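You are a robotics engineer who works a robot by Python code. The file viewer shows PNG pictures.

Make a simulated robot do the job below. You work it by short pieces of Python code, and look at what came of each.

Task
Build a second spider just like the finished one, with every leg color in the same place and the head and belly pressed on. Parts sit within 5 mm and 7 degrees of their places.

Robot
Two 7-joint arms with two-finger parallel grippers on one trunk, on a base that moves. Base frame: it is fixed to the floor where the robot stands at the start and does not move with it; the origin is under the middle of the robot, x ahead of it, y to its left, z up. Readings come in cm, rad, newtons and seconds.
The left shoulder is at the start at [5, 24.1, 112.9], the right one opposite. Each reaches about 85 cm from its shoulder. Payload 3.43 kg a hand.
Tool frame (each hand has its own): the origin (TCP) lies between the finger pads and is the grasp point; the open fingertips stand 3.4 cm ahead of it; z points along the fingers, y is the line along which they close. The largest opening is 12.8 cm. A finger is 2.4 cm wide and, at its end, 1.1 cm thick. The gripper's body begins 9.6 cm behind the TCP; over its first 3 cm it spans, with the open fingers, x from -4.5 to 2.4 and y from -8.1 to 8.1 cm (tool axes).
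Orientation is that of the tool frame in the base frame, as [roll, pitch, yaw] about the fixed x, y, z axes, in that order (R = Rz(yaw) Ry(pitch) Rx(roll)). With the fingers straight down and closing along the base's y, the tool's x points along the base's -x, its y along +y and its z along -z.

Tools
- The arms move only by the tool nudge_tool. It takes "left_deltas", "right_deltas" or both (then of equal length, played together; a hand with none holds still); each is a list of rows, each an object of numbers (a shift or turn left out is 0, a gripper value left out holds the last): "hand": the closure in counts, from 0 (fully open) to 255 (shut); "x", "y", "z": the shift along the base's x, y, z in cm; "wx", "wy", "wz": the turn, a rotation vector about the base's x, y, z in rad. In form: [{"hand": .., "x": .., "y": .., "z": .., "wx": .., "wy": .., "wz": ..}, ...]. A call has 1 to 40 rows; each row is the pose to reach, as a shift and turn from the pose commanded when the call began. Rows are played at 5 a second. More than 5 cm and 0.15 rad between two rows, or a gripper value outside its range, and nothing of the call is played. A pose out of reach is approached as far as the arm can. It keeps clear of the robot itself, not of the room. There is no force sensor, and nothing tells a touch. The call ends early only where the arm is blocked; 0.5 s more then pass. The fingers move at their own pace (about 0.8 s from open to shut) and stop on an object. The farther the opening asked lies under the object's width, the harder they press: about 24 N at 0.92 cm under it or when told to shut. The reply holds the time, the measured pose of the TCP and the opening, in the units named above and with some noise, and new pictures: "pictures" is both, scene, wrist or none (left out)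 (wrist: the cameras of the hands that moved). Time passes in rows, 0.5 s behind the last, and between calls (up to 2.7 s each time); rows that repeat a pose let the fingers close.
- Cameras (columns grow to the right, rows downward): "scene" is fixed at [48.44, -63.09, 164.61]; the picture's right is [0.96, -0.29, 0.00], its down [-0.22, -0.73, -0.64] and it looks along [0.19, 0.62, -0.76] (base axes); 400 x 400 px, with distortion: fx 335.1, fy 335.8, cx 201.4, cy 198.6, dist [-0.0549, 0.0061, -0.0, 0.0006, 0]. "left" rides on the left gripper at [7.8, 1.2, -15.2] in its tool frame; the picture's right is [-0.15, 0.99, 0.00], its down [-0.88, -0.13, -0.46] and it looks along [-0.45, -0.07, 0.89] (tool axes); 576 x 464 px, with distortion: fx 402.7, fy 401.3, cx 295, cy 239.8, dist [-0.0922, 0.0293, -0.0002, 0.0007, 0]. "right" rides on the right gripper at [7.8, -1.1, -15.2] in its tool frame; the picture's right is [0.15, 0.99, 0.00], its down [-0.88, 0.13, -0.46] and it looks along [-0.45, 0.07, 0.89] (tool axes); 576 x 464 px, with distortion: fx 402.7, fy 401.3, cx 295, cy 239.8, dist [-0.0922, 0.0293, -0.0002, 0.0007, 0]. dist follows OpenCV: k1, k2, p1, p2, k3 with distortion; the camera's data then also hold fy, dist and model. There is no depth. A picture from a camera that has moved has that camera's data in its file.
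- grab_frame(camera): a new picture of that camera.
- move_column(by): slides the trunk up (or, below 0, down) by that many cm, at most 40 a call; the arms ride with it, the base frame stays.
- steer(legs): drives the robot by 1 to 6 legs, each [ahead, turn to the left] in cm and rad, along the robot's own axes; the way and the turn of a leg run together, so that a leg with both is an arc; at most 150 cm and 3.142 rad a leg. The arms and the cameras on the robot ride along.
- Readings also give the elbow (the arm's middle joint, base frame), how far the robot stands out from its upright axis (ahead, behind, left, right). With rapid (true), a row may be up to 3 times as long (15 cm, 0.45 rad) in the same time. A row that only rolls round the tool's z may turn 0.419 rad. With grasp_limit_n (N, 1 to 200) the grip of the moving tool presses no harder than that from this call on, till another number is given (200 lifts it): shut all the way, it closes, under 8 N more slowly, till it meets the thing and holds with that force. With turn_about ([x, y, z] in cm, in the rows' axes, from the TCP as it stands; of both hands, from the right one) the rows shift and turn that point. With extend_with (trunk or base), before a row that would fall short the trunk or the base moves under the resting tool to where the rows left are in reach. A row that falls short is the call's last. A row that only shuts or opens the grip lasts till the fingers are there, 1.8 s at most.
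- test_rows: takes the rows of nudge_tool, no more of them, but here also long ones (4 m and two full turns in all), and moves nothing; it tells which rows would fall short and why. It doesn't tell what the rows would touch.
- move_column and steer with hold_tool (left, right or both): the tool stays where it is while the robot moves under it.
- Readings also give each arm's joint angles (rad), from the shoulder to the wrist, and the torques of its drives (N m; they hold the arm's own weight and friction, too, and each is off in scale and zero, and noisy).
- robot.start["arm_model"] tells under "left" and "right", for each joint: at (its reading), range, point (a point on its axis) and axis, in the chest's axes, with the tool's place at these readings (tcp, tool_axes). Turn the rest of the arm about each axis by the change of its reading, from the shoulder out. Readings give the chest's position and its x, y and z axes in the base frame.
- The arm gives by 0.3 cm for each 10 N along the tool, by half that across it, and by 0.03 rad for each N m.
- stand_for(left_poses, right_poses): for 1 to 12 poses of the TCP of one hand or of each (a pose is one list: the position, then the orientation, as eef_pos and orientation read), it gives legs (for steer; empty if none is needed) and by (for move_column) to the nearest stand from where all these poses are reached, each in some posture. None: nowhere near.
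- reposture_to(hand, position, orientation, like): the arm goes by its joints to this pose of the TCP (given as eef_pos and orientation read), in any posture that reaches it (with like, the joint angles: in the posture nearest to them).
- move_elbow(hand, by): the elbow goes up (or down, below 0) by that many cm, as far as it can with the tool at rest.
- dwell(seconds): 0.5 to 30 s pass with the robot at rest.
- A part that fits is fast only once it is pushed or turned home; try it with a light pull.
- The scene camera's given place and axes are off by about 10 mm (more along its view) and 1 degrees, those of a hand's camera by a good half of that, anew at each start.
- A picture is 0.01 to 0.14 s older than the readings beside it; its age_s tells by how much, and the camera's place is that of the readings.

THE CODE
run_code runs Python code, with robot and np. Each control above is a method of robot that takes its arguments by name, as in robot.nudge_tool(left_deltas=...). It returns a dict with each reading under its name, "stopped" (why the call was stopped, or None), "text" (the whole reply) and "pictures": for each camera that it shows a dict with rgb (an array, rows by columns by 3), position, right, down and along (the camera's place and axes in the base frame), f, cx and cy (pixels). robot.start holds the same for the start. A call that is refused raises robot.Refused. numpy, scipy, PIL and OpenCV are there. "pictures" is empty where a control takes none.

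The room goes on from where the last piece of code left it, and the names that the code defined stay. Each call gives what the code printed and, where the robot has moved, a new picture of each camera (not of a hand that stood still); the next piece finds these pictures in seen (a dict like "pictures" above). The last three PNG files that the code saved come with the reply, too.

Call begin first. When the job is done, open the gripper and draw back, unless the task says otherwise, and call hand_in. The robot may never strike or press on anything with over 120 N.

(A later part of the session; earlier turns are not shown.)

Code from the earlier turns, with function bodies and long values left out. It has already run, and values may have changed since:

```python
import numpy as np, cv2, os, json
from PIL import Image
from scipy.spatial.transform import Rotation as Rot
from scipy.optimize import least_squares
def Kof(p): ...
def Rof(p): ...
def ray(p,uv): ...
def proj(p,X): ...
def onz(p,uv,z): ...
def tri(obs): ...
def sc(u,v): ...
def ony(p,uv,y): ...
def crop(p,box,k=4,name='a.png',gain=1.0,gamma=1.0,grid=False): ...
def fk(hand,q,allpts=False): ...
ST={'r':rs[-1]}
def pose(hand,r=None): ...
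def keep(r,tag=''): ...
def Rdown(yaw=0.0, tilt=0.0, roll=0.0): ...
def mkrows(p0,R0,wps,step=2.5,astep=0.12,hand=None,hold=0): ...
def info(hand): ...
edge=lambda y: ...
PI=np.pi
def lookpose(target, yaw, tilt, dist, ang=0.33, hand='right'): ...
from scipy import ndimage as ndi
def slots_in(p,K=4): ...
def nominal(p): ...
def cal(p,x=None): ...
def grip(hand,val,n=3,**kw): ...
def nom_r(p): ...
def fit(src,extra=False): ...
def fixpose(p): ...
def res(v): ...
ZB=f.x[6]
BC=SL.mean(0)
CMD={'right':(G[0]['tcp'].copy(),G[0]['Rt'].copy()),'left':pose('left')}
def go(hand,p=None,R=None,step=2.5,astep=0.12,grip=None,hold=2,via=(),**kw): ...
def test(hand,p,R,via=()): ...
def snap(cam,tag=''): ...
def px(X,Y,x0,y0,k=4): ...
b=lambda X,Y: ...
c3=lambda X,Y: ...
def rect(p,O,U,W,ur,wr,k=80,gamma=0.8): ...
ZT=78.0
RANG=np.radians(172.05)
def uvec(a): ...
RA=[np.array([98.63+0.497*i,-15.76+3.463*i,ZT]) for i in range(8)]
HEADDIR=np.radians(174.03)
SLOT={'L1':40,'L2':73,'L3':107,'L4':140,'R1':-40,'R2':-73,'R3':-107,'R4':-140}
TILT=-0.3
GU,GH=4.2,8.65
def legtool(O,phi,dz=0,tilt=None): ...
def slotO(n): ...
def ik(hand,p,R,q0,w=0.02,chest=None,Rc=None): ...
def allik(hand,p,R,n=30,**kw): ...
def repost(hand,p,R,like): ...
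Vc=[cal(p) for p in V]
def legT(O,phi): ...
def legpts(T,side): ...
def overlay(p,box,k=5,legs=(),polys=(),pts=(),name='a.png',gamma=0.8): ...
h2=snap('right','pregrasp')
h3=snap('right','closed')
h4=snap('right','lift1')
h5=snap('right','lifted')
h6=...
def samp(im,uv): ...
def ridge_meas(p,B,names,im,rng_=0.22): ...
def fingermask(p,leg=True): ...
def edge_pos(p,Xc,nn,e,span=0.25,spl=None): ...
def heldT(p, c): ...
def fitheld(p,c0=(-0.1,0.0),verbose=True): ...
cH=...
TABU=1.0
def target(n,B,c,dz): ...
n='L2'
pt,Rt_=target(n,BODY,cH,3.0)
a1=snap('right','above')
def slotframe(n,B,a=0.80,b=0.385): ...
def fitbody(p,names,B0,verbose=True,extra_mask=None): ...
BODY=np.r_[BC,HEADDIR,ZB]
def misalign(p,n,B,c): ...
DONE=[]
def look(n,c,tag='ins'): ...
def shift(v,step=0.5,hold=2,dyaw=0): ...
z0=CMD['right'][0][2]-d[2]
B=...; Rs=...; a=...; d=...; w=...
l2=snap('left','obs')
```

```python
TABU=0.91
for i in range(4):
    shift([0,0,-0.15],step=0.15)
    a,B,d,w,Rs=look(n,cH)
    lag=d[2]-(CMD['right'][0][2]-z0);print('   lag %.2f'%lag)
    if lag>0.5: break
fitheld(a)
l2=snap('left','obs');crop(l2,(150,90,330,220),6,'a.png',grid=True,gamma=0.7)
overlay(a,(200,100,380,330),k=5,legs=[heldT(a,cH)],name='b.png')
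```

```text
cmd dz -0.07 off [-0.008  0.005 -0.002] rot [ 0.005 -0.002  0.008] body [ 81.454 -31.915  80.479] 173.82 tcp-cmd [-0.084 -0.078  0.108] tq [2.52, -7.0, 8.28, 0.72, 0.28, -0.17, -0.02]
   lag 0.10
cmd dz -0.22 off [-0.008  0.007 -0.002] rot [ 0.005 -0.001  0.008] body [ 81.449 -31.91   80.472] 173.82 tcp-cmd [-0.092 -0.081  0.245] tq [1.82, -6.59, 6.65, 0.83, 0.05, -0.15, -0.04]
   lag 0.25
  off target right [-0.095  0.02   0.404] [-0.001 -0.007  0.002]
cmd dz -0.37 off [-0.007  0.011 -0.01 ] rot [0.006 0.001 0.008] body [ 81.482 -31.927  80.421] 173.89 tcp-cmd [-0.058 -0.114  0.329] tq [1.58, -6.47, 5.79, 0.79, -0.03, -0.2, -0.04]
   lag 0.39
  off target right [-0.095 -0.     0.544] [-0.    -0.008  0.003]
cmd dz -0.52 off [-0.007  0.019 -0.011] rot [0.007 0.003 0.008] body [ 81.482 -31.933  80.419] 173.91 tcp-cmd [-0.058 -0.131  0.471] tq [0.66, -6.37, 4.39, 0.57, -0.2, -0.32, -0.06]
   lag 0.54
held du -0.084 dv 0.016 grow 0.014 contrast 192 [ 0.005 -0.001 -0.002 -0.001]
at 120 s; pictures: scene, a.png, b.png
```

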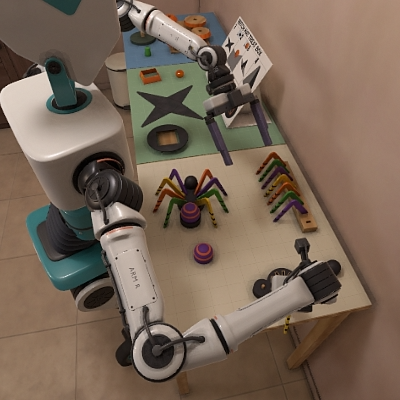

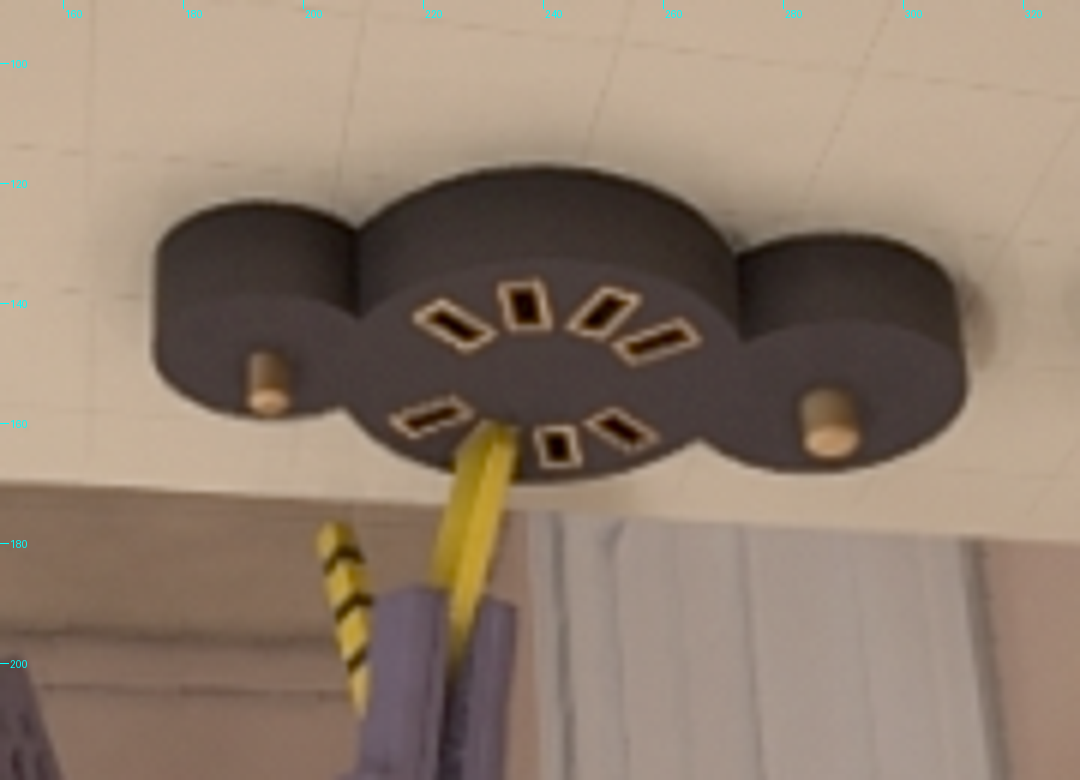

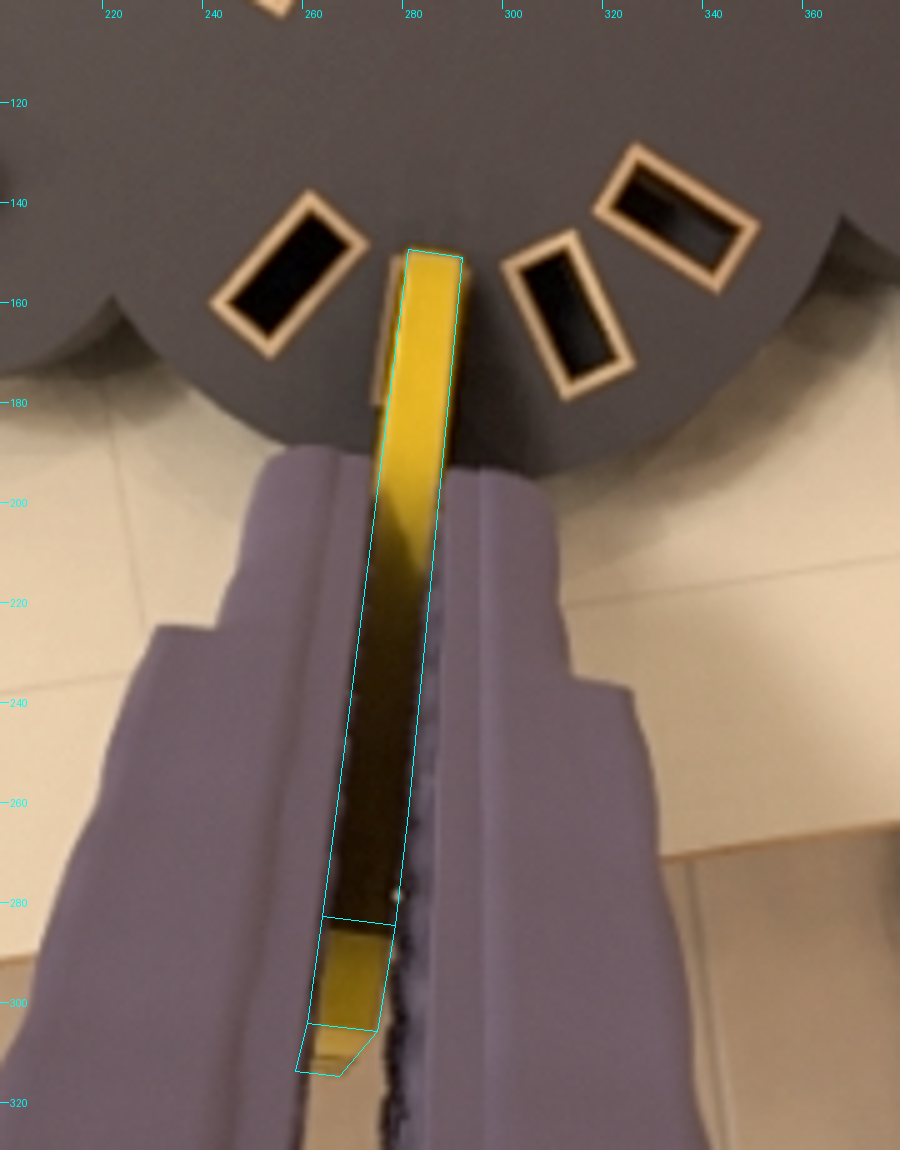

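```python
shift([0,0,0.5],step=0.25);a,B,d,w,Rs=look(n,cH)
shift([0,0,0.2],step=0.1);a,B,d,w,Rs=look(n,cH)
shift([0,0,0.2],step=0.1);a,B,d,w,Rs=look(n,cH)
l2=snap('left','obs');crop(l2,(150,90,330,220),6,'a.png',grid=True,gamma=0.7)
shift([0,0,-0.85],step=0.15);a,B,d,w,Rs=look(n,cH)
shift([0,0,0.4],step=0.2);a,B,d,w,Rs=look(n,cH)
```

```text
cmd dz -0.02 off [ 0.002  0.018 -0.009] rot [ 0.005 -0.001  0.008] body [ 81.475 -31.811  80.457] 173.85 tcp-cmd [-0.055  0.005  0.026] tq [2.28, -7.71, 8.12, 1.21, 0.2, -0.25, -0.04]
cmd dz 0.18 off [0.013 0.006 0.208] rot [ 0.004 -0.001  0.008] body [ 81.471 -31.906  80.464] 173.83 tcp-cmd [-0.071 -0.096  0.05 ] tq [2.48, -8.35, 8.58, 0.98, 0.29, -0.27, -0.02]
cmd dz 0.38 off [ 0.019 -0.005  0.413] rot [ 0.005 -0.001  0.008] body [ 81.527 -31.899  80.475] 173.86 tcp-cmd [-0.027 -0.09   0.066] tq [2.54, -8.29, 8.5, 0.98, 0.3, -0.28, -0.02]
  off target right [-0.095 -0.     0.474] [-0.    -0.004  0.003]
cmd dz -0.47 off [-0.006  0.02  -0.008] rot [0.004 0.001 0.009] body [ 81.411 -31.917  80.452] 173.92 tcp-cmd [-0.108 -0.113  0.463] tq [1.14, -6.97, 5.19, 0.83, -0.14, -0.39, -0.05]
cmd dz -0.07 off [-0.004  0.018 -0.008] rot [ 0.006 -0.     0.008] body [ 81.441 -31.909  80.442] 173.85 tcp-cmd [-0.098 -0.09   0.057] tq [1.93, -7.45, 7.3, 0.79, 0.05, -0.18, -0.06]
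at 126 s; pictures: scene, a.png
```

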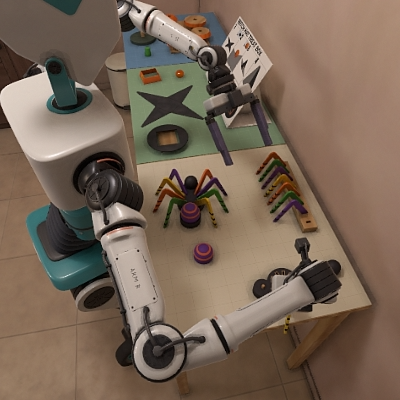

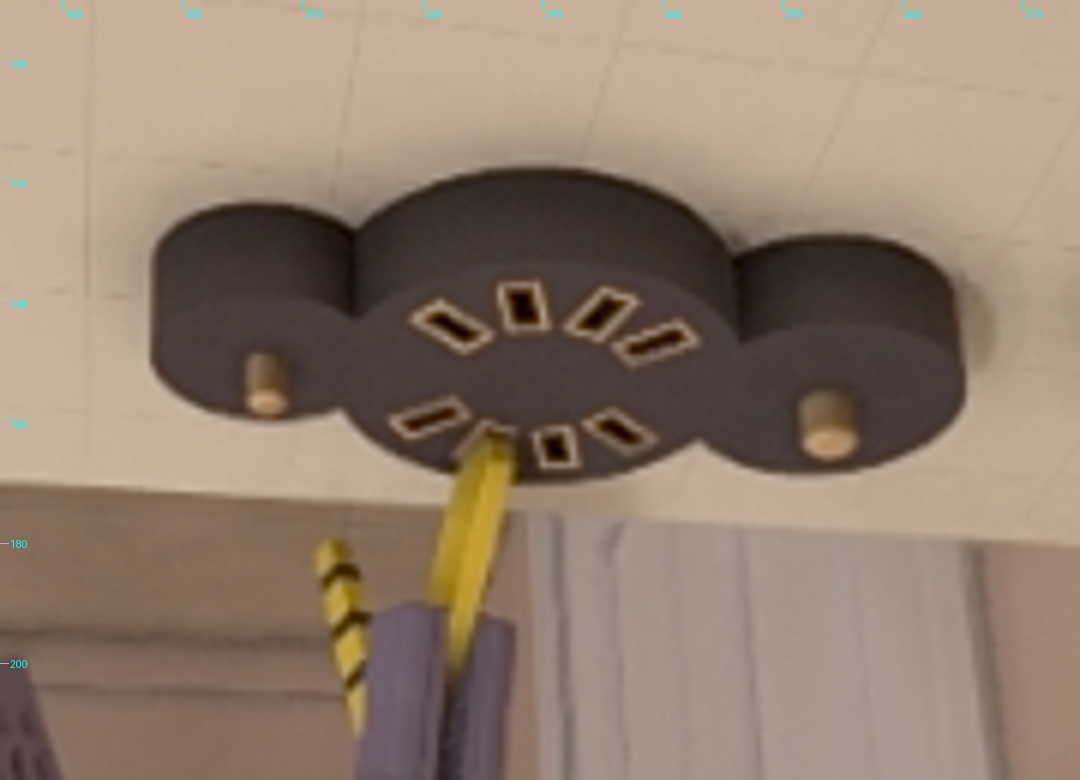

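```python
grip('right',230,4);info('right')
a,B,d,w,Rs=look(n,cH,'released');fitheld(a)
overlay(a,(200,100,380,330),k=5,legs=[heldT(a,cH)],name='b.png')
shift([0,0,7],step=1.5);a2=snap('right','after')
l2=snap('left','obs');crop(l2,(150,90,330,260),6,'a.png',grid=True,gamma=0.7)
DONE.append(n);BODY=fitbody(a2,[k for k in SLOT if k not in DONE],BODY);BODY[3]=ZB
```

```text
right [79.02, -37.57, 86.51] [-3.141, -0.301, 1.175] w 1.24 q [2.128, 1.916, -2.046, 1.735, -1.484, 1.496, -1.019] elbow [46.69, -46.67, 106.79] chest [32.47, 5.37, 112.43]
cmd dz -0.07 off [ 0.     0.016 -0.108] rot [0.    0.002 0.008] body [ 81.556 -31.83   80.474] 173.92 tcp-cmd [ 0.051 -0.042 -0.016] tq [2.7, -7.93, 8.43, 0.85, 0.31, -0.25, -0.04]
held du -0.016 dv 0.037 grow 0.016 contrast 188 [ 0.008  0.    -0.001 -0.007]
body [ 81.511 -31.883] dir 173.89 z 80.406 n 56 rms 0.007
at 129 s; pictures: scene, right, b.png, a.png
```

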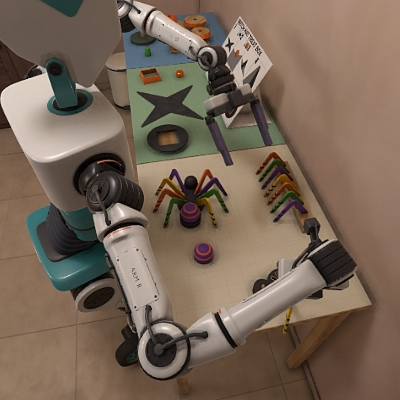

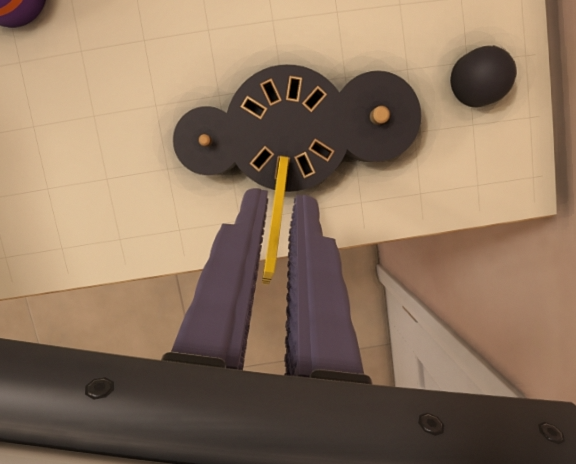

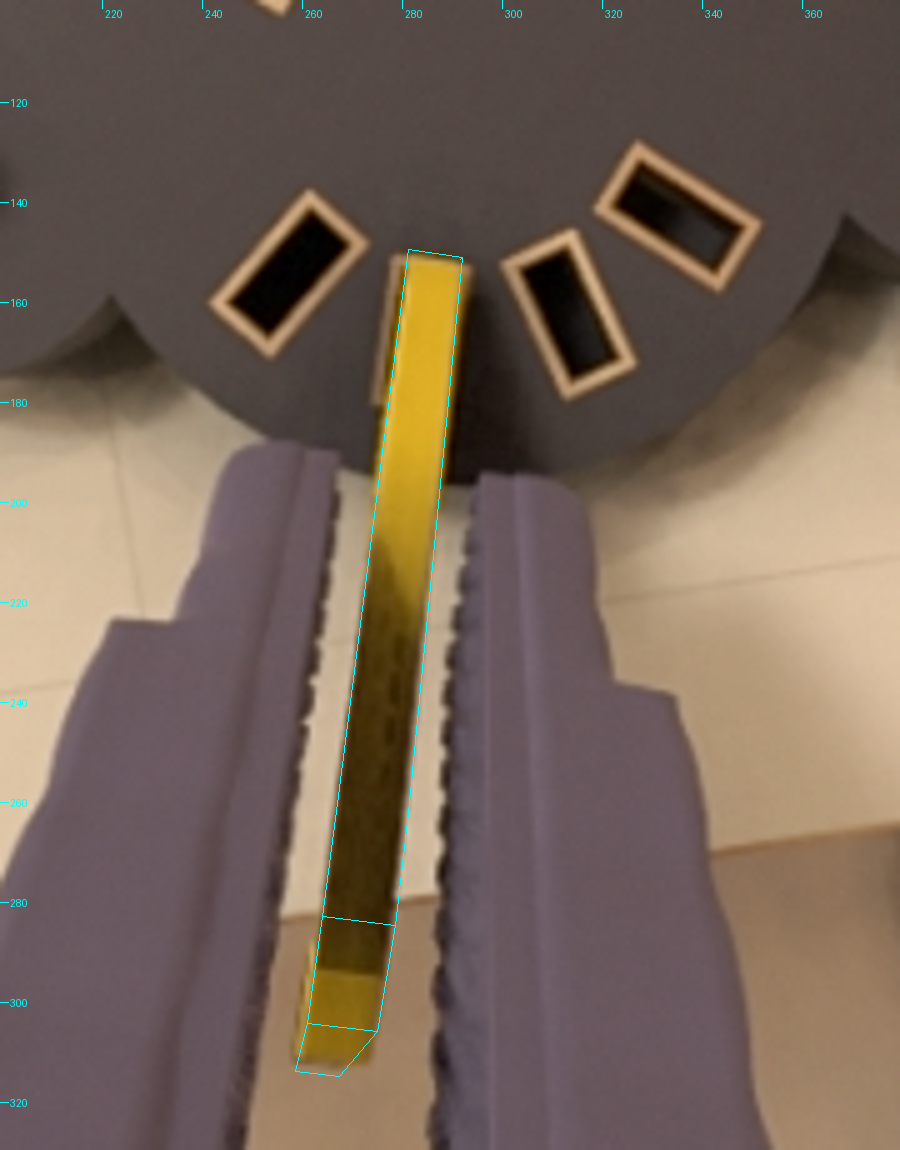

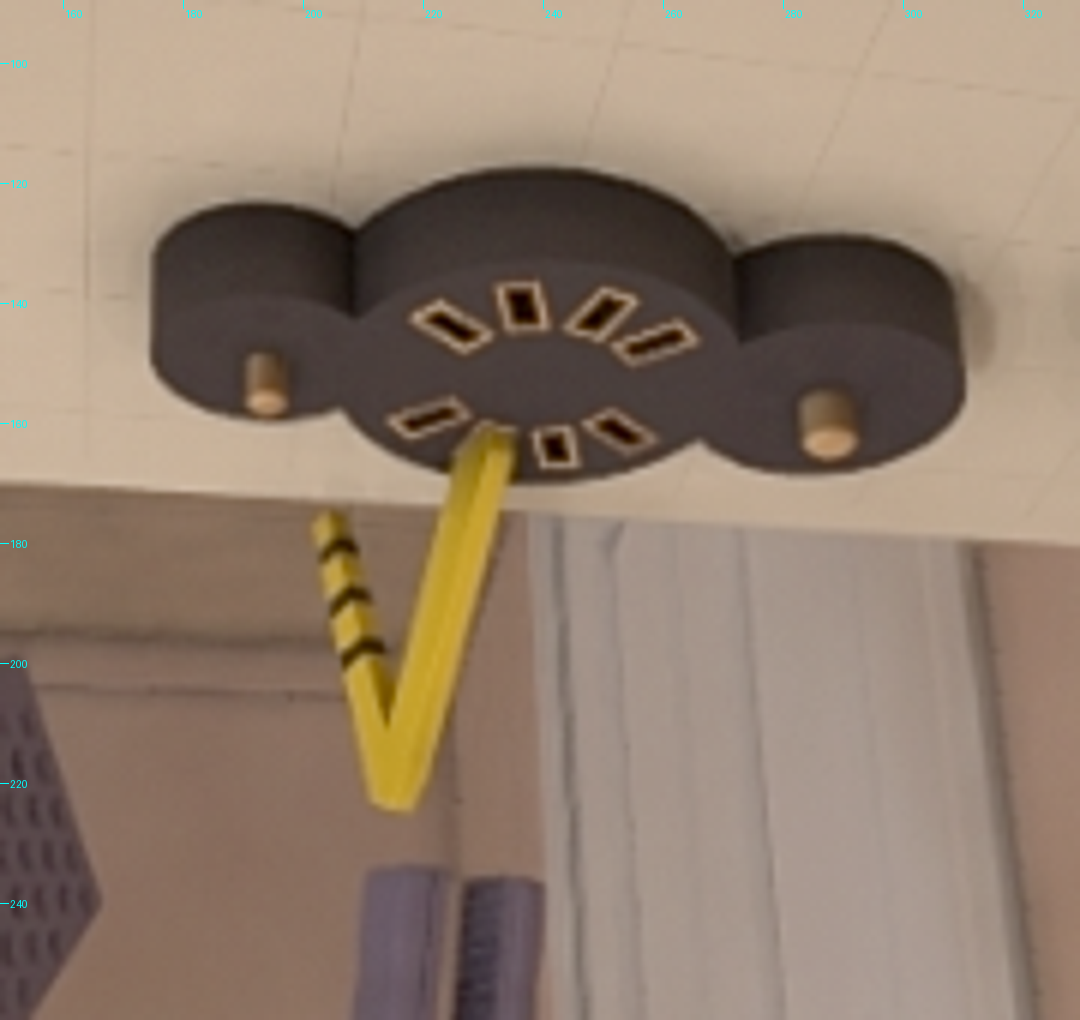

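```python
e1=onz(a2,(0,299),ZT);e2=onz(a2,(555,214.5),ZT);print(e1,e2)
t_=(e2-e1)/np.linalg.norm(e2-e1);NIN=np.array([-t_[1],t_[0],0]);NIN*=np.sign(NIN[1]);print(NIN,'dist',(np.r_[BODY[:2],ZT]-e1)@NIN)
O,Rl=heldT(a,cH);piv=O+Rl@[1.9,0,2.45]
for th in [0,0.03,0.05,0.06,0.08]:
    Rp=Rot.from_rotvec(Rl[:,1]*th).as_matrix()
    print(th,[proj(a,piv+Rp@(O+Rl@[u,0,h]-piv)) for u,h in [(0,2.98),(5.75,9.78),(6.82,9.35)]])
print('seen: held K1 285.7, released K1 293.6, end moved 1.2 px')
```

```text
[ 54.338 -38.987  78.   ] [102.406 -44.121  78.   ]
[0.106 0.994 0.   ] dist 9.949254599163222
0 [array([286.599, 150.263]), array([271.304, 283.773]), array([268.076, 304.981])]
0.03 [array([286.584, 150.516]), array([270.634, 288.011]), array([267.518, 308.322])]
0.05 [array([286.571, 150.703]), array([270.203, 290.719]), array([267.161, 310.426])]
0.06 [array([286.563, 150.802]), array([269.991, 292.038]), array([266.988, 311.441])]
0.08 [array([286.548, 151.01 ]), array([269.577, 294.606]), array([266.651, 313.4  ])]
seen: held K1 285.7, released K1 293.6, end moved 1.2 px
at 129 s; pictures: none, as the robot has not moved
```

```python
pt,Rt_=target(n,BODY,cH,0);phi=BODY[2]+np.radians(SLOT[n])
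piv=np.r_[BODY[:2],ZB]+3.85*uvec(phi);Rp=Rot.from_rotvec(uvec(phi+PI/2)*0.055).as_matrix()
ps=piv+Rp@(pt-piv);Rs_=Rp@Rt_
go('right',ps+[0,0,5.5],Rs_,grip=220);go('right',ps,Rs_,step=1.2,hold=2)
g1=snap('right','regrip');c1=fitheld(g1)
if abs(c1[1])<0.2:
    grip('right',255,4);info('right');g2=snap('right','regrip');c2=fitheld(g2)
    go('right',pt+[0,0,0.25],Rt_,step=0.15,astep=0.015);a,B,d,w,Rs=look(n,c2)
    M=Image.new('RGB',(1800,1150))
    for i,h in enumerate((g2,a)): M.paste(overlay(h,(200,100,380,330),k=5,legs=[heldT(h,c2)],name=None),(900*i,0))
    M.save('b.png')
    l2=snap('left','obs');crop(l2,(150,90,330,260),6,'a.png',grid=True,gamma=0.7)
```

```text
held du -0.149 dv 0.041 grow 0.013 contrast 192 [ 0.002  0.002 -0.004  0.   ]
right [78.83, -38.06, 86.45] [-3.142, -0.356, 1.167] w 0.56 q [2.145, 1.951, -2.051, 1.71, -1.452, 1.485, -1.066] elbow [45.75, -46.63, 106.53] chest [32.48, 5.34, 112.65]
held du -0.155 dv 0.027 grow 0.015 contrast 209 [ 0.005  0.002  0.    -0.006]
cmd dz 0.25 off [-0.015  0.021  0.226] rot [ 0.004 -0.003 -0.002] body [ 81.492 -31.97   80.527] 174.06 tcp-cmd [-0.028 -0.115  0.063] tq [3.02, -7.8, 8.57, 0.83, 0.65, -0.52, -0.06]
at 134 s; pictures: scene, right, b.png, a.png
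```

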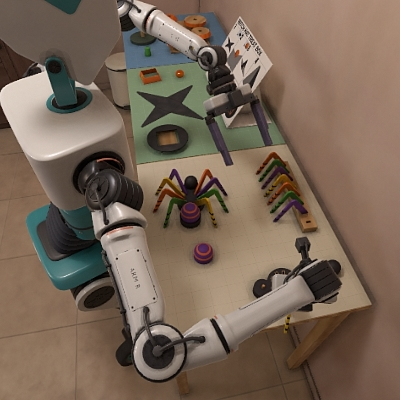

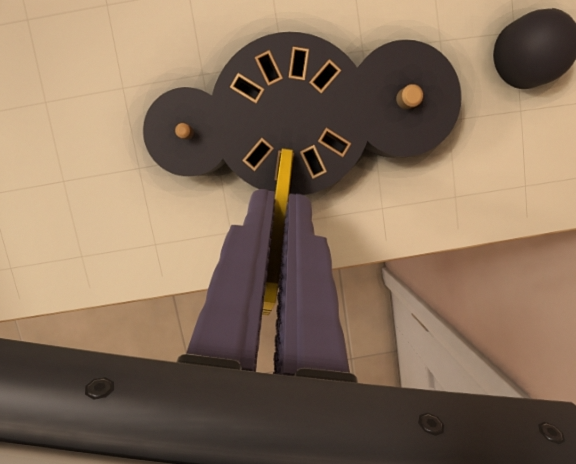

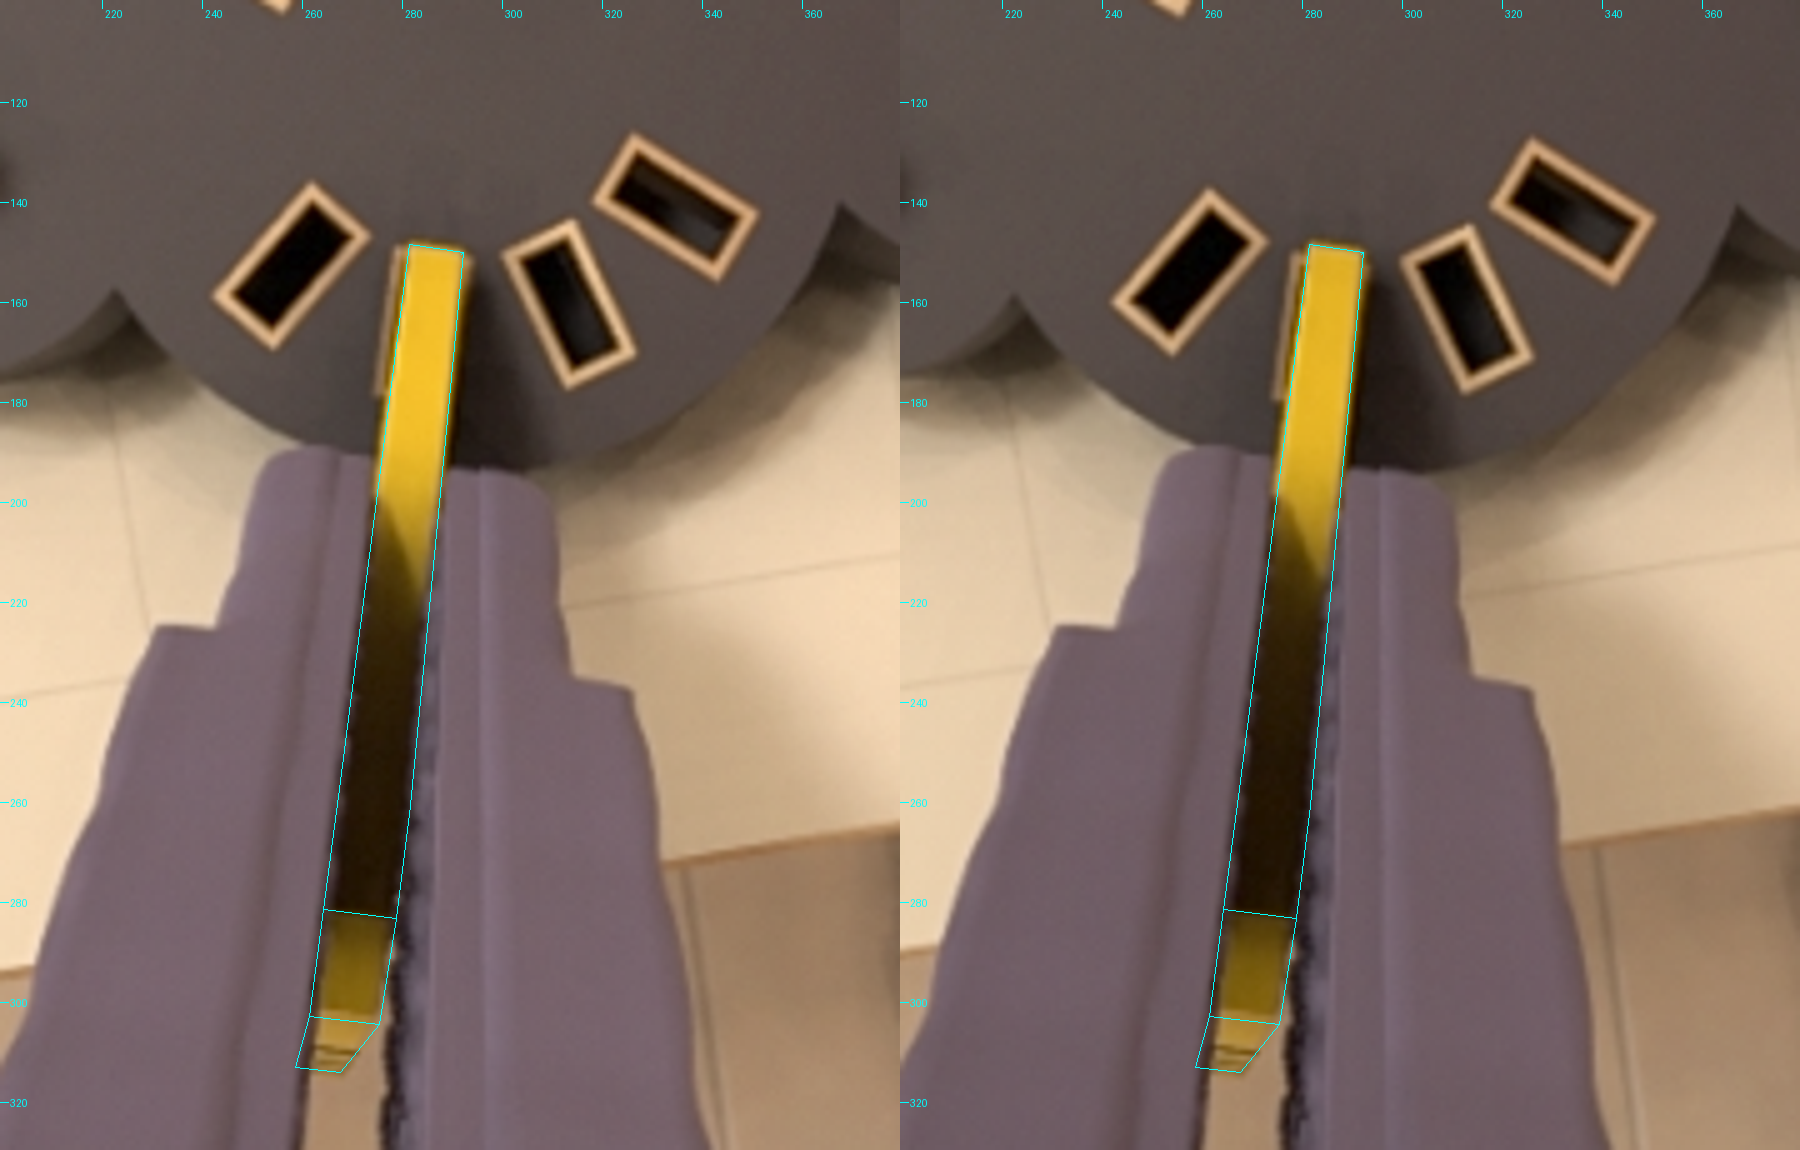

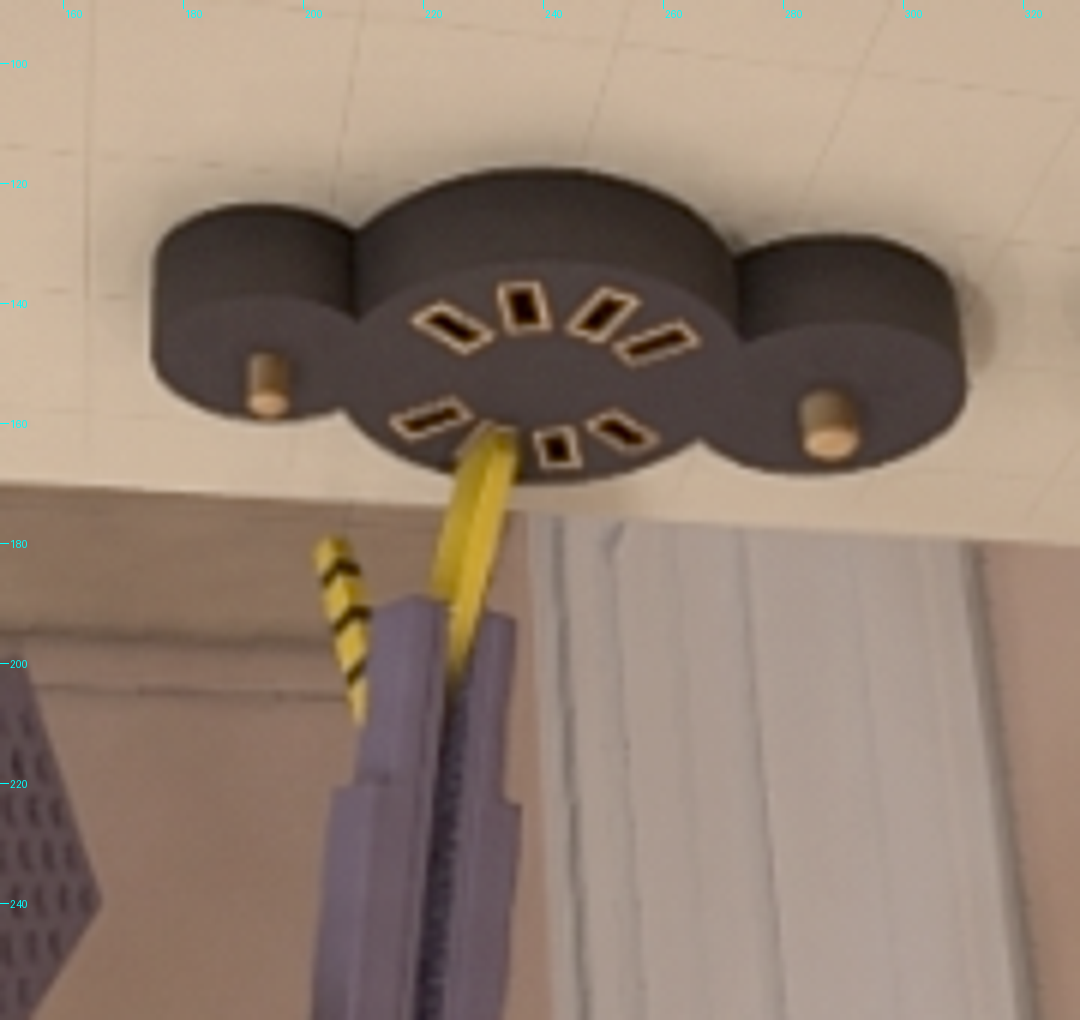

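```python
for i in range(3):
    shift(NIN*0.98,step=0.2);BODY[:2]=B[:2]+NIN[:2]*0.98;BODY[2]=B[2]
    a,B,d,w,Rs=look(n,c2)
    if abs(d[0])>0.25 or abs(d[1])>0.25: break
fitheld(a)
BODY[:3]=B[:3]
```

```text
cmd dz 0.25 off [-0.004 -0.008  0.234] rot [ 0.005 -0.001  0.039] body [ 81.74  -31.098  80.481] 171.58 tcp-cmd [-0.042 -0.171  0.018] tq [2.77, -7.31, 8.03, 0.93, 0.67, -0.17, -0.11]
cmd dz 0.25 off [-0.006 -0.008  0.231] rot [ 0.004 -0.002  0.037] body [ 81.853 -30.028  80.48 ] 171.79 tcp-cmd [-0.01  -0.075  0.02 ] tq [2.62, -7.63, 8.31, 1.23, 0.59, -0.53, -0.09]
cmd dz 0.25 off [-0.005 -0.008  0.26 ] rot [ 0.003 -0.001  0.036] body [ 82.003 -29.129  80.403] 171.91 tcp-cmd [ 0.047 -0.163 -0.032] tq [3.3, -7.24, 8.41, 0.82, 0.49, -0.48, -0.1]
held du -0.144 dv 0.014 grow 0.025 contrast 192 [-0.017  0.004  0.009  0.005]
at 139 s; pictures: scene, right
```

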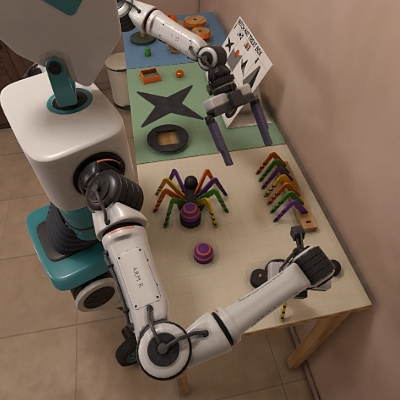

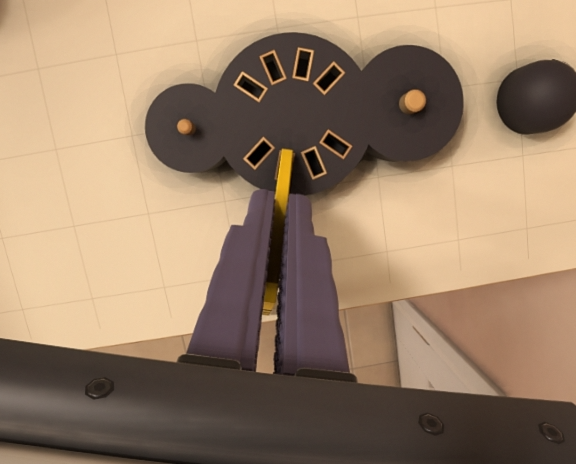

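```python
def align(n,c,d,w,Rs,dz=None,step=0.5,yaw=True):
    # turn about the tab and shift so that the tab is over the slot
    p,R=CMD['right'];tab=p+R@Rdown(0,TILT).T@np.array([-GU+c[0]+TABU,c[1],2.45-GH])
    Rz=Rot.from_euler('z',-w[2] if yaw else 0).as_matrix()
    v=-Rs@[d[0],d[1],0 if dz is None else d[2]-dz]
    go('right',tab+Rz@(p-tab)+v,Rz@R,step=step,astep=0.03)
align(n,c2,d,w,Rs);a,B,d,w,Rs=look(n,c2)
shift([0,0,-d[2]-0.3],step=0.15);a,B,d,w,Rs=look(n,c2)
shift([0,0,0.27],step=0.15)
grip('right',230,4)
a,B,d,w,Rs=look(n,c2,'released');fitheld(a)
overlay(a,(200,100,380,330),k=5,legs=[heldT(a,c2)],name='b.png')
shift([0,0,12],step=2);a2=snap('right','after')
BODY[:3]=B[:3];BODY=fitbody(a2,[k for k in SLOT if k not in DONE],BODY);BODY[3]=ZB
```

```text
cmd dz 0.25 off [ 0.017 -0.035  0.262] rot [ 0.001 -0.002  0.   ] body [ 82.022 -29.045  80.458] 171.69 tcp-cmd [ 0.021 -0.073  0.026] tq [2.55, -7.03, 8.31, 1.24, 0.18, -0.36, -0.02]
  off target right [ 0.041 -0.05   0.462] [ 0.003 -0.003 -0.001]
cmd dz -0.31 off [-0.013 -0.025  0.037] rot [0.002 0.004 0.001] body [ 82.003 -29.045  80.55 ] 171.76 tcp-cmd [ 0.013 -0.084  0.436] tq [1.53, -6.53, 5.7, 0.92, 0.04, -0.11, -0.04]
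cmd dz -0.04 off [-0.008 -0.031 -0.061] rot [0.001 0.001 0.   ] body [ 81.953 -29.008  80.477] 171.90 tcp-cmd [-0.019 -0.04   0.006] tq [2.97, -7.75, 8.29, 1.09, 0.26, -0.27, -0.06]
held du -0.130 dv 0.017 grow 0.033 contrast 173 [-0.019  0.008  0.005  0.006]
body [ 81.975 -29.022] dir 171.95 z 80.456 n 56 rms 0.007
at 145 s; pictures: scene, right, b.png
```

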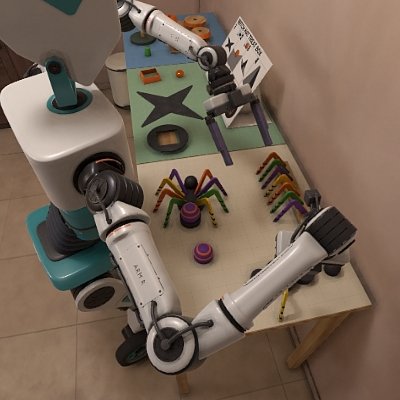

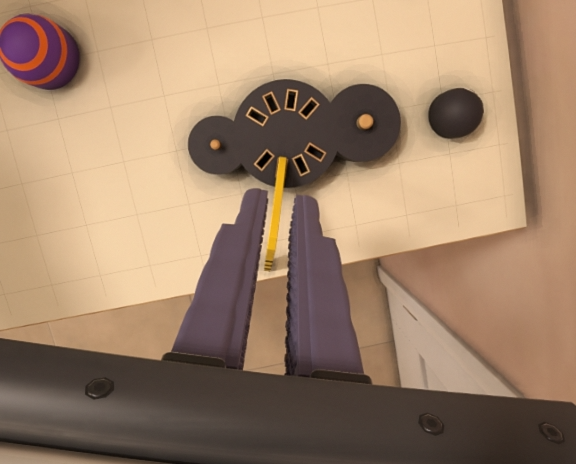

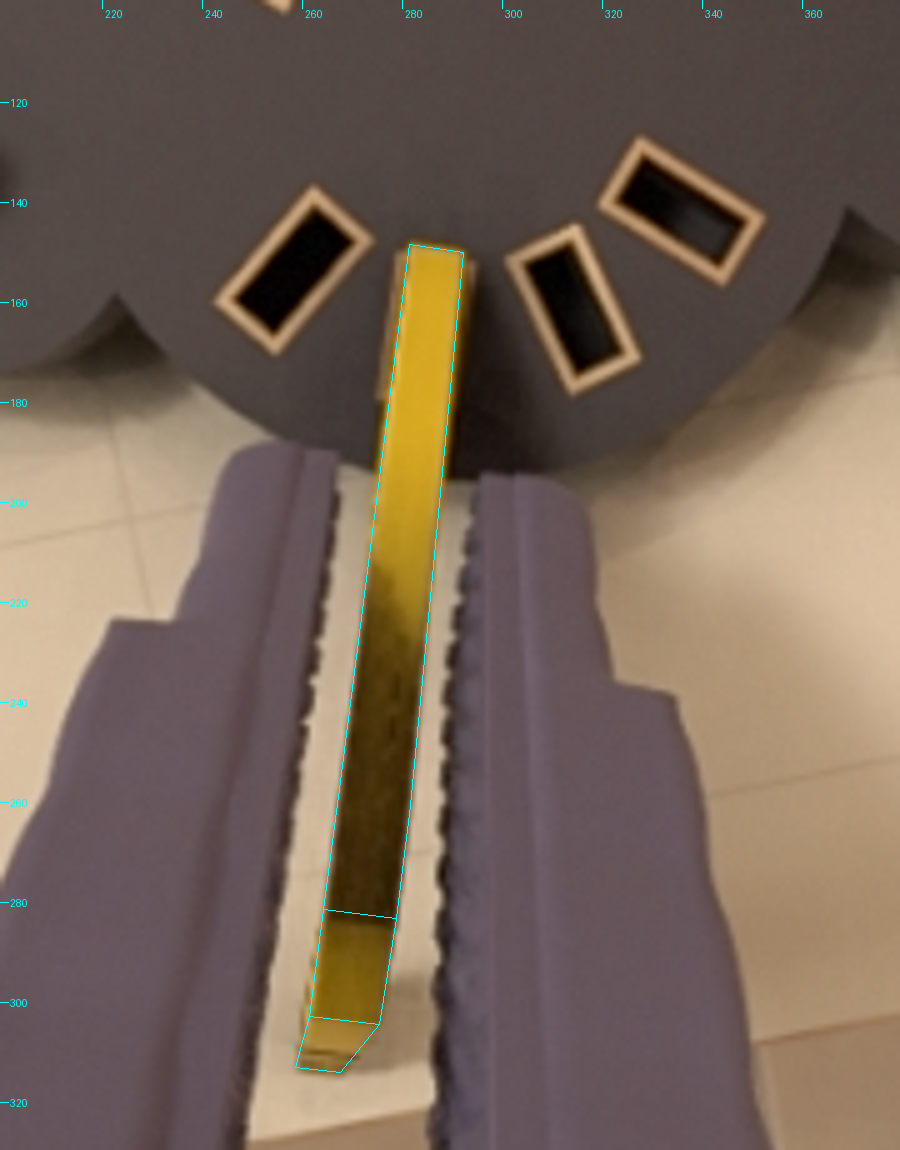

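```python
DISC=[[0,4.55],[6.0,2.47],[-6.7,3.28]]
def placedT(n,B):
    phi=B[2]+np.radians(SLOT[n]);return legT(np.array([B[0],B[1],B[3]-2.45])+(2.895-TABU)*uvec(phi),phi)
def legmask(p,B,names):
    m=np.zeros((464,576),np.uint8)
    for n in names:
        T=placedT(n,B);a,b=legpts(T,1.15),legpts(T,-1.15)
        for idx in ([0,1,2,3,7,8,9],[3,4,5,6,7]):
            cv2.fillConvexPoly(m,cv2.convexHull(proj(p,np.r_[a[idx],b[idx]]).round().astype(np.int32)),1)
    return cv2.dilate(m,np.ones((7,7),np.uint8))>0
def disc_meas(p,B,im,fm):
    out=[];t=np.linspace(-.25,.25,41);ax=uvec(B[2]);C=[np.array([B[0],B[1],B[3]])+d*ax for d,r in DISC]
    for j,(dd,r) in enumerate(DISC):
        for an in np.arange(0,2*PI,0.45/r):
            nn=uvec(an+B[2]);c=C[j]+r*nn;e=uvec(an+B[2]+PI/2)
            if any(np.linalg.norm(c-C[k])<DISC[k][1]+0.6 for k in range(3) if k!=j): continue
            if (c-p['position'])@nn<0.3: continue
            X=c+t[:,None,None]*nn+np.linspace(-.06,.06,3)[None,:,None]*e
            uv=proj(p,X.reshape(-1,3)).reshape(len(t),3,2);ui=uv[::5,1].round().astype(int)
            if ui.min()<2 or ui[:,0].max()>573 or ui[:,1].max()>461 or fm[ui[:,1],ui[:,0]].any(): continue
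            pr=samp(im,uv).mean(1)**2.2;a,b=pr[:5].mean(),pr[-5:].mean()
            if b**(1/2.2)-a**(1/2.2)<40: continue
            s_=(pr-a)/(b-a);k=np.where((s_[:-1]<.5)&(s_[1:]>=.5))[0][0]
            out.append((j,c,nn,t[k]+(0.5-s_[k])/(s_[k+1]-s_[k])*(t[1]-t[0])))
    return out
def gray(p):
    rgb=p['rgb'].astype(float);return ndi.spline_filter(rgb[...,0]*0.6+rgb[...,1]*0.4,3)
rows={0:[],1:[],2:[]}
for q_ in [Vc[i] for i in (1,2,3,4,7,9,10,11)]:
    Bq=fitbody(q_,list(SLOT),np.r_[BC,HEADDIR,ZB],verbose=False)
    for j,c,nn,dd in disc_meas(q_,Bq,gray(q_),fingermask(q_)): rows[j].append([nn@uvec(Bq[2]),nn@uvec(Bq[2]+PI/2),1,dd])
for j in range(3):
    A_=np.array(rows[j]);x=np.linalg.lstsq(A_[:,:3],A_[:,3],rcond=None)[0];print(j,x,len(A_),np.std(A_[:,:3]@x-A_[:,3]))
    DISC[j][0]+=x[0]*(j>0);DISC[j][1]+=x[2]
print(DISC)
def fitbody(p,names,B0,verbose=True,placed=None,extra_mask=None,search=0.5):
    im=gray(p);B=np.array(B0,float);placed=DONE if placed is None else placed
    fm=fingermask(p)|legmask(p,B,placed)
    if extra_mask is not None: fm=fm|extra_mask
    ax=uvec(B[2]);C=[np.array([B[0],B[1],B[3]])+d*ax for d,r in DISC];pts=[];inn=[]
    for j,(dd,r) in enumerate(DISC):
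        for an in np.arange(0,2*PI,0.45/r):
            nn=uvec(an);c=C[j]+r*nn
            if all(np.linalg.norm(c-C[k])>DISC[k][1]+0.6 for k in range(3) if k!=j) and (c-p['position'])@nn>0.3: pts.append(c+0.08*nn);inn.append(c-0.08*nn)
    pts=np.array(pts);inn=np.array(inn)
    u0=proj(p,pts).round().astype(int);ok=~fm[np.clip(u0[:,1],0,463),np.clip(u0[:,0],0,575)]
    g=np.arange(-search,search+.01,.05)
    best=max((np.mean(samp(im,proj(p,pts[ok]+[dx,dy,0]))-samp(im,proj(p,inn[ok]+[dx,dy,0]))),dx,dy) for dx in g for dy in g)
    B[:2]+=best[1:]
    for it in range(4):
        A=[];y=[];fm=fingermask(p)|legmask(p,B,placed)
        if extra_mask is not None: fm=fm|extra_mask
        def add(c,nn,d,g):
            r=c[:2]-B[:2];v=c-p['position'];A.append([nn[0],nn[1],-r[1]*nn[0]+r[0]*nn[1],-(v@nn)/v[2]]+g);y.append(d)
        for n,i,c,nn,t,pr,uv in ridge_meas(p,B,names,im):
            if not(2<uv[0]<573 and 2<uv[1]<461) or fm[int(round(uv[1])),int(round(uv[0]))]: continue
            k=pr.argmax()
            if k<8 or k>len(t)-9 or pr[k]-max(pr[0],pr[-1])<15: continue
            w=np.clip(pr-(pr[k]-0.5*(pr[k]-max(pr[0],pr[-1]))),0,None);add(c,nn,(w*t).sum()/w.sum(),[1,0])
        ns=len(y)
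        for j,c,nn,d in disc_meas(p,B,im,fm): add(c,nn,d,[0,1])
        A=np.array(A);y=np.array(y)
        f=least_squares(lambda x:np.r_[A@x-y,(x[2]+B[2]-B0[2])*0.2,(x[3]+B[3]-ZB)*0.05,x[4]*0.5,x[5]*1.0],np.zeros(6),loss='soft_l1',f_scale=0.015)
        B+=f.x[:4]
    if verbose: print('body',B[:2],'dir %.2f z %.3f'%(np.degrees(B[2]),B[3]),'n',ns,len(y)-ns,'rms %.3f'%np.sqrt((f.fun[:-4]**2).mean()))
    return B
for q_ in (a,a2):
    fitbody(q_,[k for k in SLOT if k not in DONE],BODY);fitbody(q_,[],BODY)
pl,Rl=CMD['left']
print(test('left',[62,20,108],Rl));go('left',[62,20,108],Rl);info('left');info('right')
```

```text
0 [-0.008  0.004  0.043] 206 0.008247153119743467
1 [-0.013  0.003  0.028] 130 0.006855576896912259
2 [-0.006  0.008  0.02 ] 147 0.012639651885154639
[[np.float64(0.0), np.float64(4.593422668355477)], [np.float64(5.987098349623175), np.float64(2.497663054241329)], [np.float64(-6.70617316812684), np.float64(3.299612805593329)]]
body [ 81.955 -29.011] dir 171.89 z 80.473 n 56 63 rms 0.007
body [ 81.958 -29.014] dir 171.88 z 80.455 n 0 63 rms 0.006
body [ 81.974 -29.026] dir 171.94 z 80.466 n 56 62 rms 0.010
body [ 81.977 -29.031] dir 171.91 z 80.449 n 0 63 rms 0.015
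every row is in reach
left [62.07, 19.84, 108.07] [-3.141, 0.753, 1.876] w 12.79 q [2.429, 0.93, -2.053, 2.227, -0.649, 0.812, 2.552] elbow [36.1, 56.48, 126.88] chest [32.56, 5.31, 112.27]
right [79.3, -34.71, 98.53] [-3.141, -0.303, 1.134] w 1.23 q [2.192, 1.81, -1.773, 1.787, -1.396, 1.787, -0.778] elbow [49.23, -46.79, 108.83] chest [32.56, 5.31, 112.27]
at 148 s; pictures: scene, left
```

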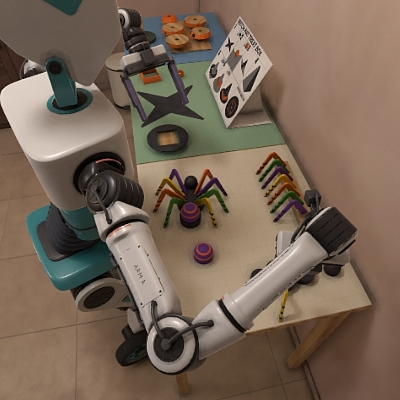

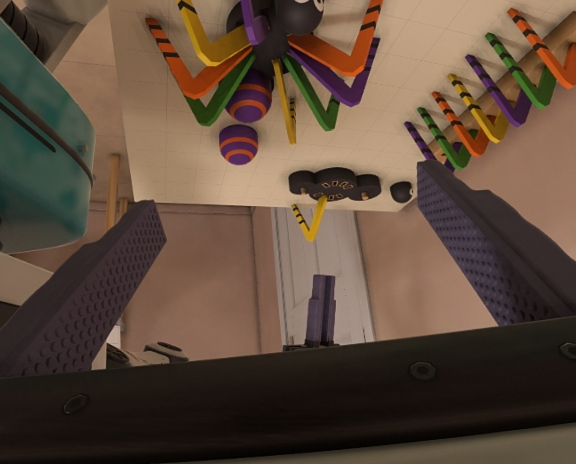

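```python
def colour(p,c):
    O,Rl=heldT(p,c);uv=proj(p,[O+Rl@[u,0,2.98+1.29*u] for u in(0.4,0.7,1.0)]).round().astype(int)
    rgb=p['rgb'][uv[:,1],uv[:,0]].mean(0);h=cv2.cvtColor(rgb.reshape(1,1,3).astype(np.uint8),cv2.COLOR_RGB2HSV)[0,0,0]*2.0
    return 'orange' if h<32 else 'yellow' if h<65 else 'green' if h<170 else 'purple'
def safe(hand,p,R,via=(),**kw):
    tx=test(hand,p,R,via)
    if 'every row' not in tx: raise RuntimeError(tx)
    return go(hand,p,R,via=via,**kw)
def pick(i,want):
    p,R=legtool(RA[i]-0.09*uvec(RANG),RANG);p=p+0.09*uvec(RANG)
    safe('right',p+[0,0,12],R,grip=216,hold=0,step=3)
    safe('right',p+[0,0,6],R,step=2,hold=2)
    h=snap('right','hover');
    # leg seen from above: compare with the model
    hh=dict(h);hh['tcp']=h['tcp']-[0,0,6];c=fitheld(hh,verbose=False);print('hover',c,colour(hh,c))
    assert colour(hh,c)==want and np.abs(c-[-0.09,0]).max()<0.3
    safe('right',p+Rot.from_euler('z',RANG).as_matrix()@[c[0]+0.09,c[1]-0.022,0],R,step=1.5,hold=3)
    h=snap('right','pregrasp');c=fitheld(h,verbose=False);print('pregrasp',c)
    assert np.abs(c-[-0.09,0]).max()<0.2
    if abs(c[1]-0.022)>0.03: shift(uvec(RANG+PI/2)*(c[1]-0.022))
    grip('right',255,4);w=ST['r']['right_gripper_width'];assert 0.4<w<0.7,w
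    p=CMD['right'][0]
    go('right',p+[0,0,2.4],R,step=0.5,hold=0)
    go('right',p+[0,0,12],R,step=2.0,hold=0)
    go('right',p+[0,0,12]+5*uvec(RANG),R,step=2.0,hold=2)
    h=snap('right','held');c=fitheld(h);info('right')
    return c,h
def carry(n,c,dz=3.0):
    pt,Rt_=target(n,BODY,c,12)
    safe('right',pt,Rt_,hold=2)
    a=snap('right','carry');B=fitbody(a,[k for k in SLOT if k!=n and k not in DONE],BODY)
    assert np.abs(B[:2]-BODY[:2]).max()<0.3
    pt,Rt_=target(n,BODY,c,dz);safe('right',pt,Rt_,step=2,hold=3);info('right')
    return look(n,c)
def insert(n,c,st):
    global BODY
    a,B,d,w,Rs=st
    align(n,c,d,w,Rs,dz=1.85);a,B,d,w,Rs=look(n,c)
    for k in range(3):
        if max(abs(d[0]),abs(d[1]))<0.025 and abs(w[2])<0.015: break
        align(n,c,d,w,Rs,yaw=abs(w[2])>0.015);a,B,d,w,Rs=look(n,c)
    z0=CMD['right'][0][2]-d[2]
    for tz in (1.3,0.8,0.25):
        shift([0,0,z0+tz-CMD['right'][0][2]],step=0.15);a,B,d,w,Rs=look(n,c)
        if d[2]-tz>0.22:
            shift([0,0,z0+2-CMD['right'][0][2]],step=0.3);raise RuntimeError('tab does not enter')
    shift([0,0,-d[2]-0.42],step=0.15,hold=3);a,B,d,w,Rs=look(n,c)
    assert d[2]<0.2,'not home'
    shift([0,0,0.36],step=0.18)
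    grip('right',232,4)
    a,B,d,w,Rs=look(n,c,'released');fitheld(a)
    I=overlay(a,(200,100,380,330),k=4,legs=[heldT(a,c)],name=None)
    shift([0,0,12],step=2);a2=snap('right','after')
    DONE.append(n);BODY[:3]=B[:3];BODY=fitbody(a2,[k for k in SLOT if k not in DONE],BODY);BODY[3]=ZB
    return I
c,h=pick(1,'purple');st=carry('L1',c)
overlay(st[0],(180,40,400,330),k=4,legs=[heldT(st[0],c)],polys=[slotframe(k,st[1]) for k in SLOT if k not in DONE])
```

```text
hover [-0.16  -0.066] purple
pregrasp [-0.141  0.032]
held du -0.110 dv 0.026 grow -0.002 contrast 109 [ 0.001  0.     0.001 -0.001]
right [90.15, -10.88, 98.68] [-3.14, -0.299, -0.142] w 0.54 q [2.096, 1.007, -1.951, 1.834, -1.571, 1.464, 1.229] elbow [67.26, -35.34, 120.84] chest [32.53, 5.43, 112.25]
body [ 81.902 -29.057] dir 171.75 z 80.488 n 48 63 rms 0.010
right [76.65, -32.32, 89.64] [-3.141, -0.297, 0.554] w 0.54 q [2.217, 2.051, -2.004, 2.135, -1.695, 1.555, -0.126] elbow [43.25, -46.04, 104.05] chest [32.5, 5.32, 112.57]
cmd dz 3.00 off [0.07  0.072 2.985] rot [-0.001 -0.003 -0.   ] body [ 81.992 -28.995  80.413] 171.80 tcp-cmd [ 0.001 -0.051 -0.044] tq [2.18, -7.6, 7.83, 1.17, 0.04, -0.39, -0.03]
at 163 s; pictures: scene, right, a.png
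```

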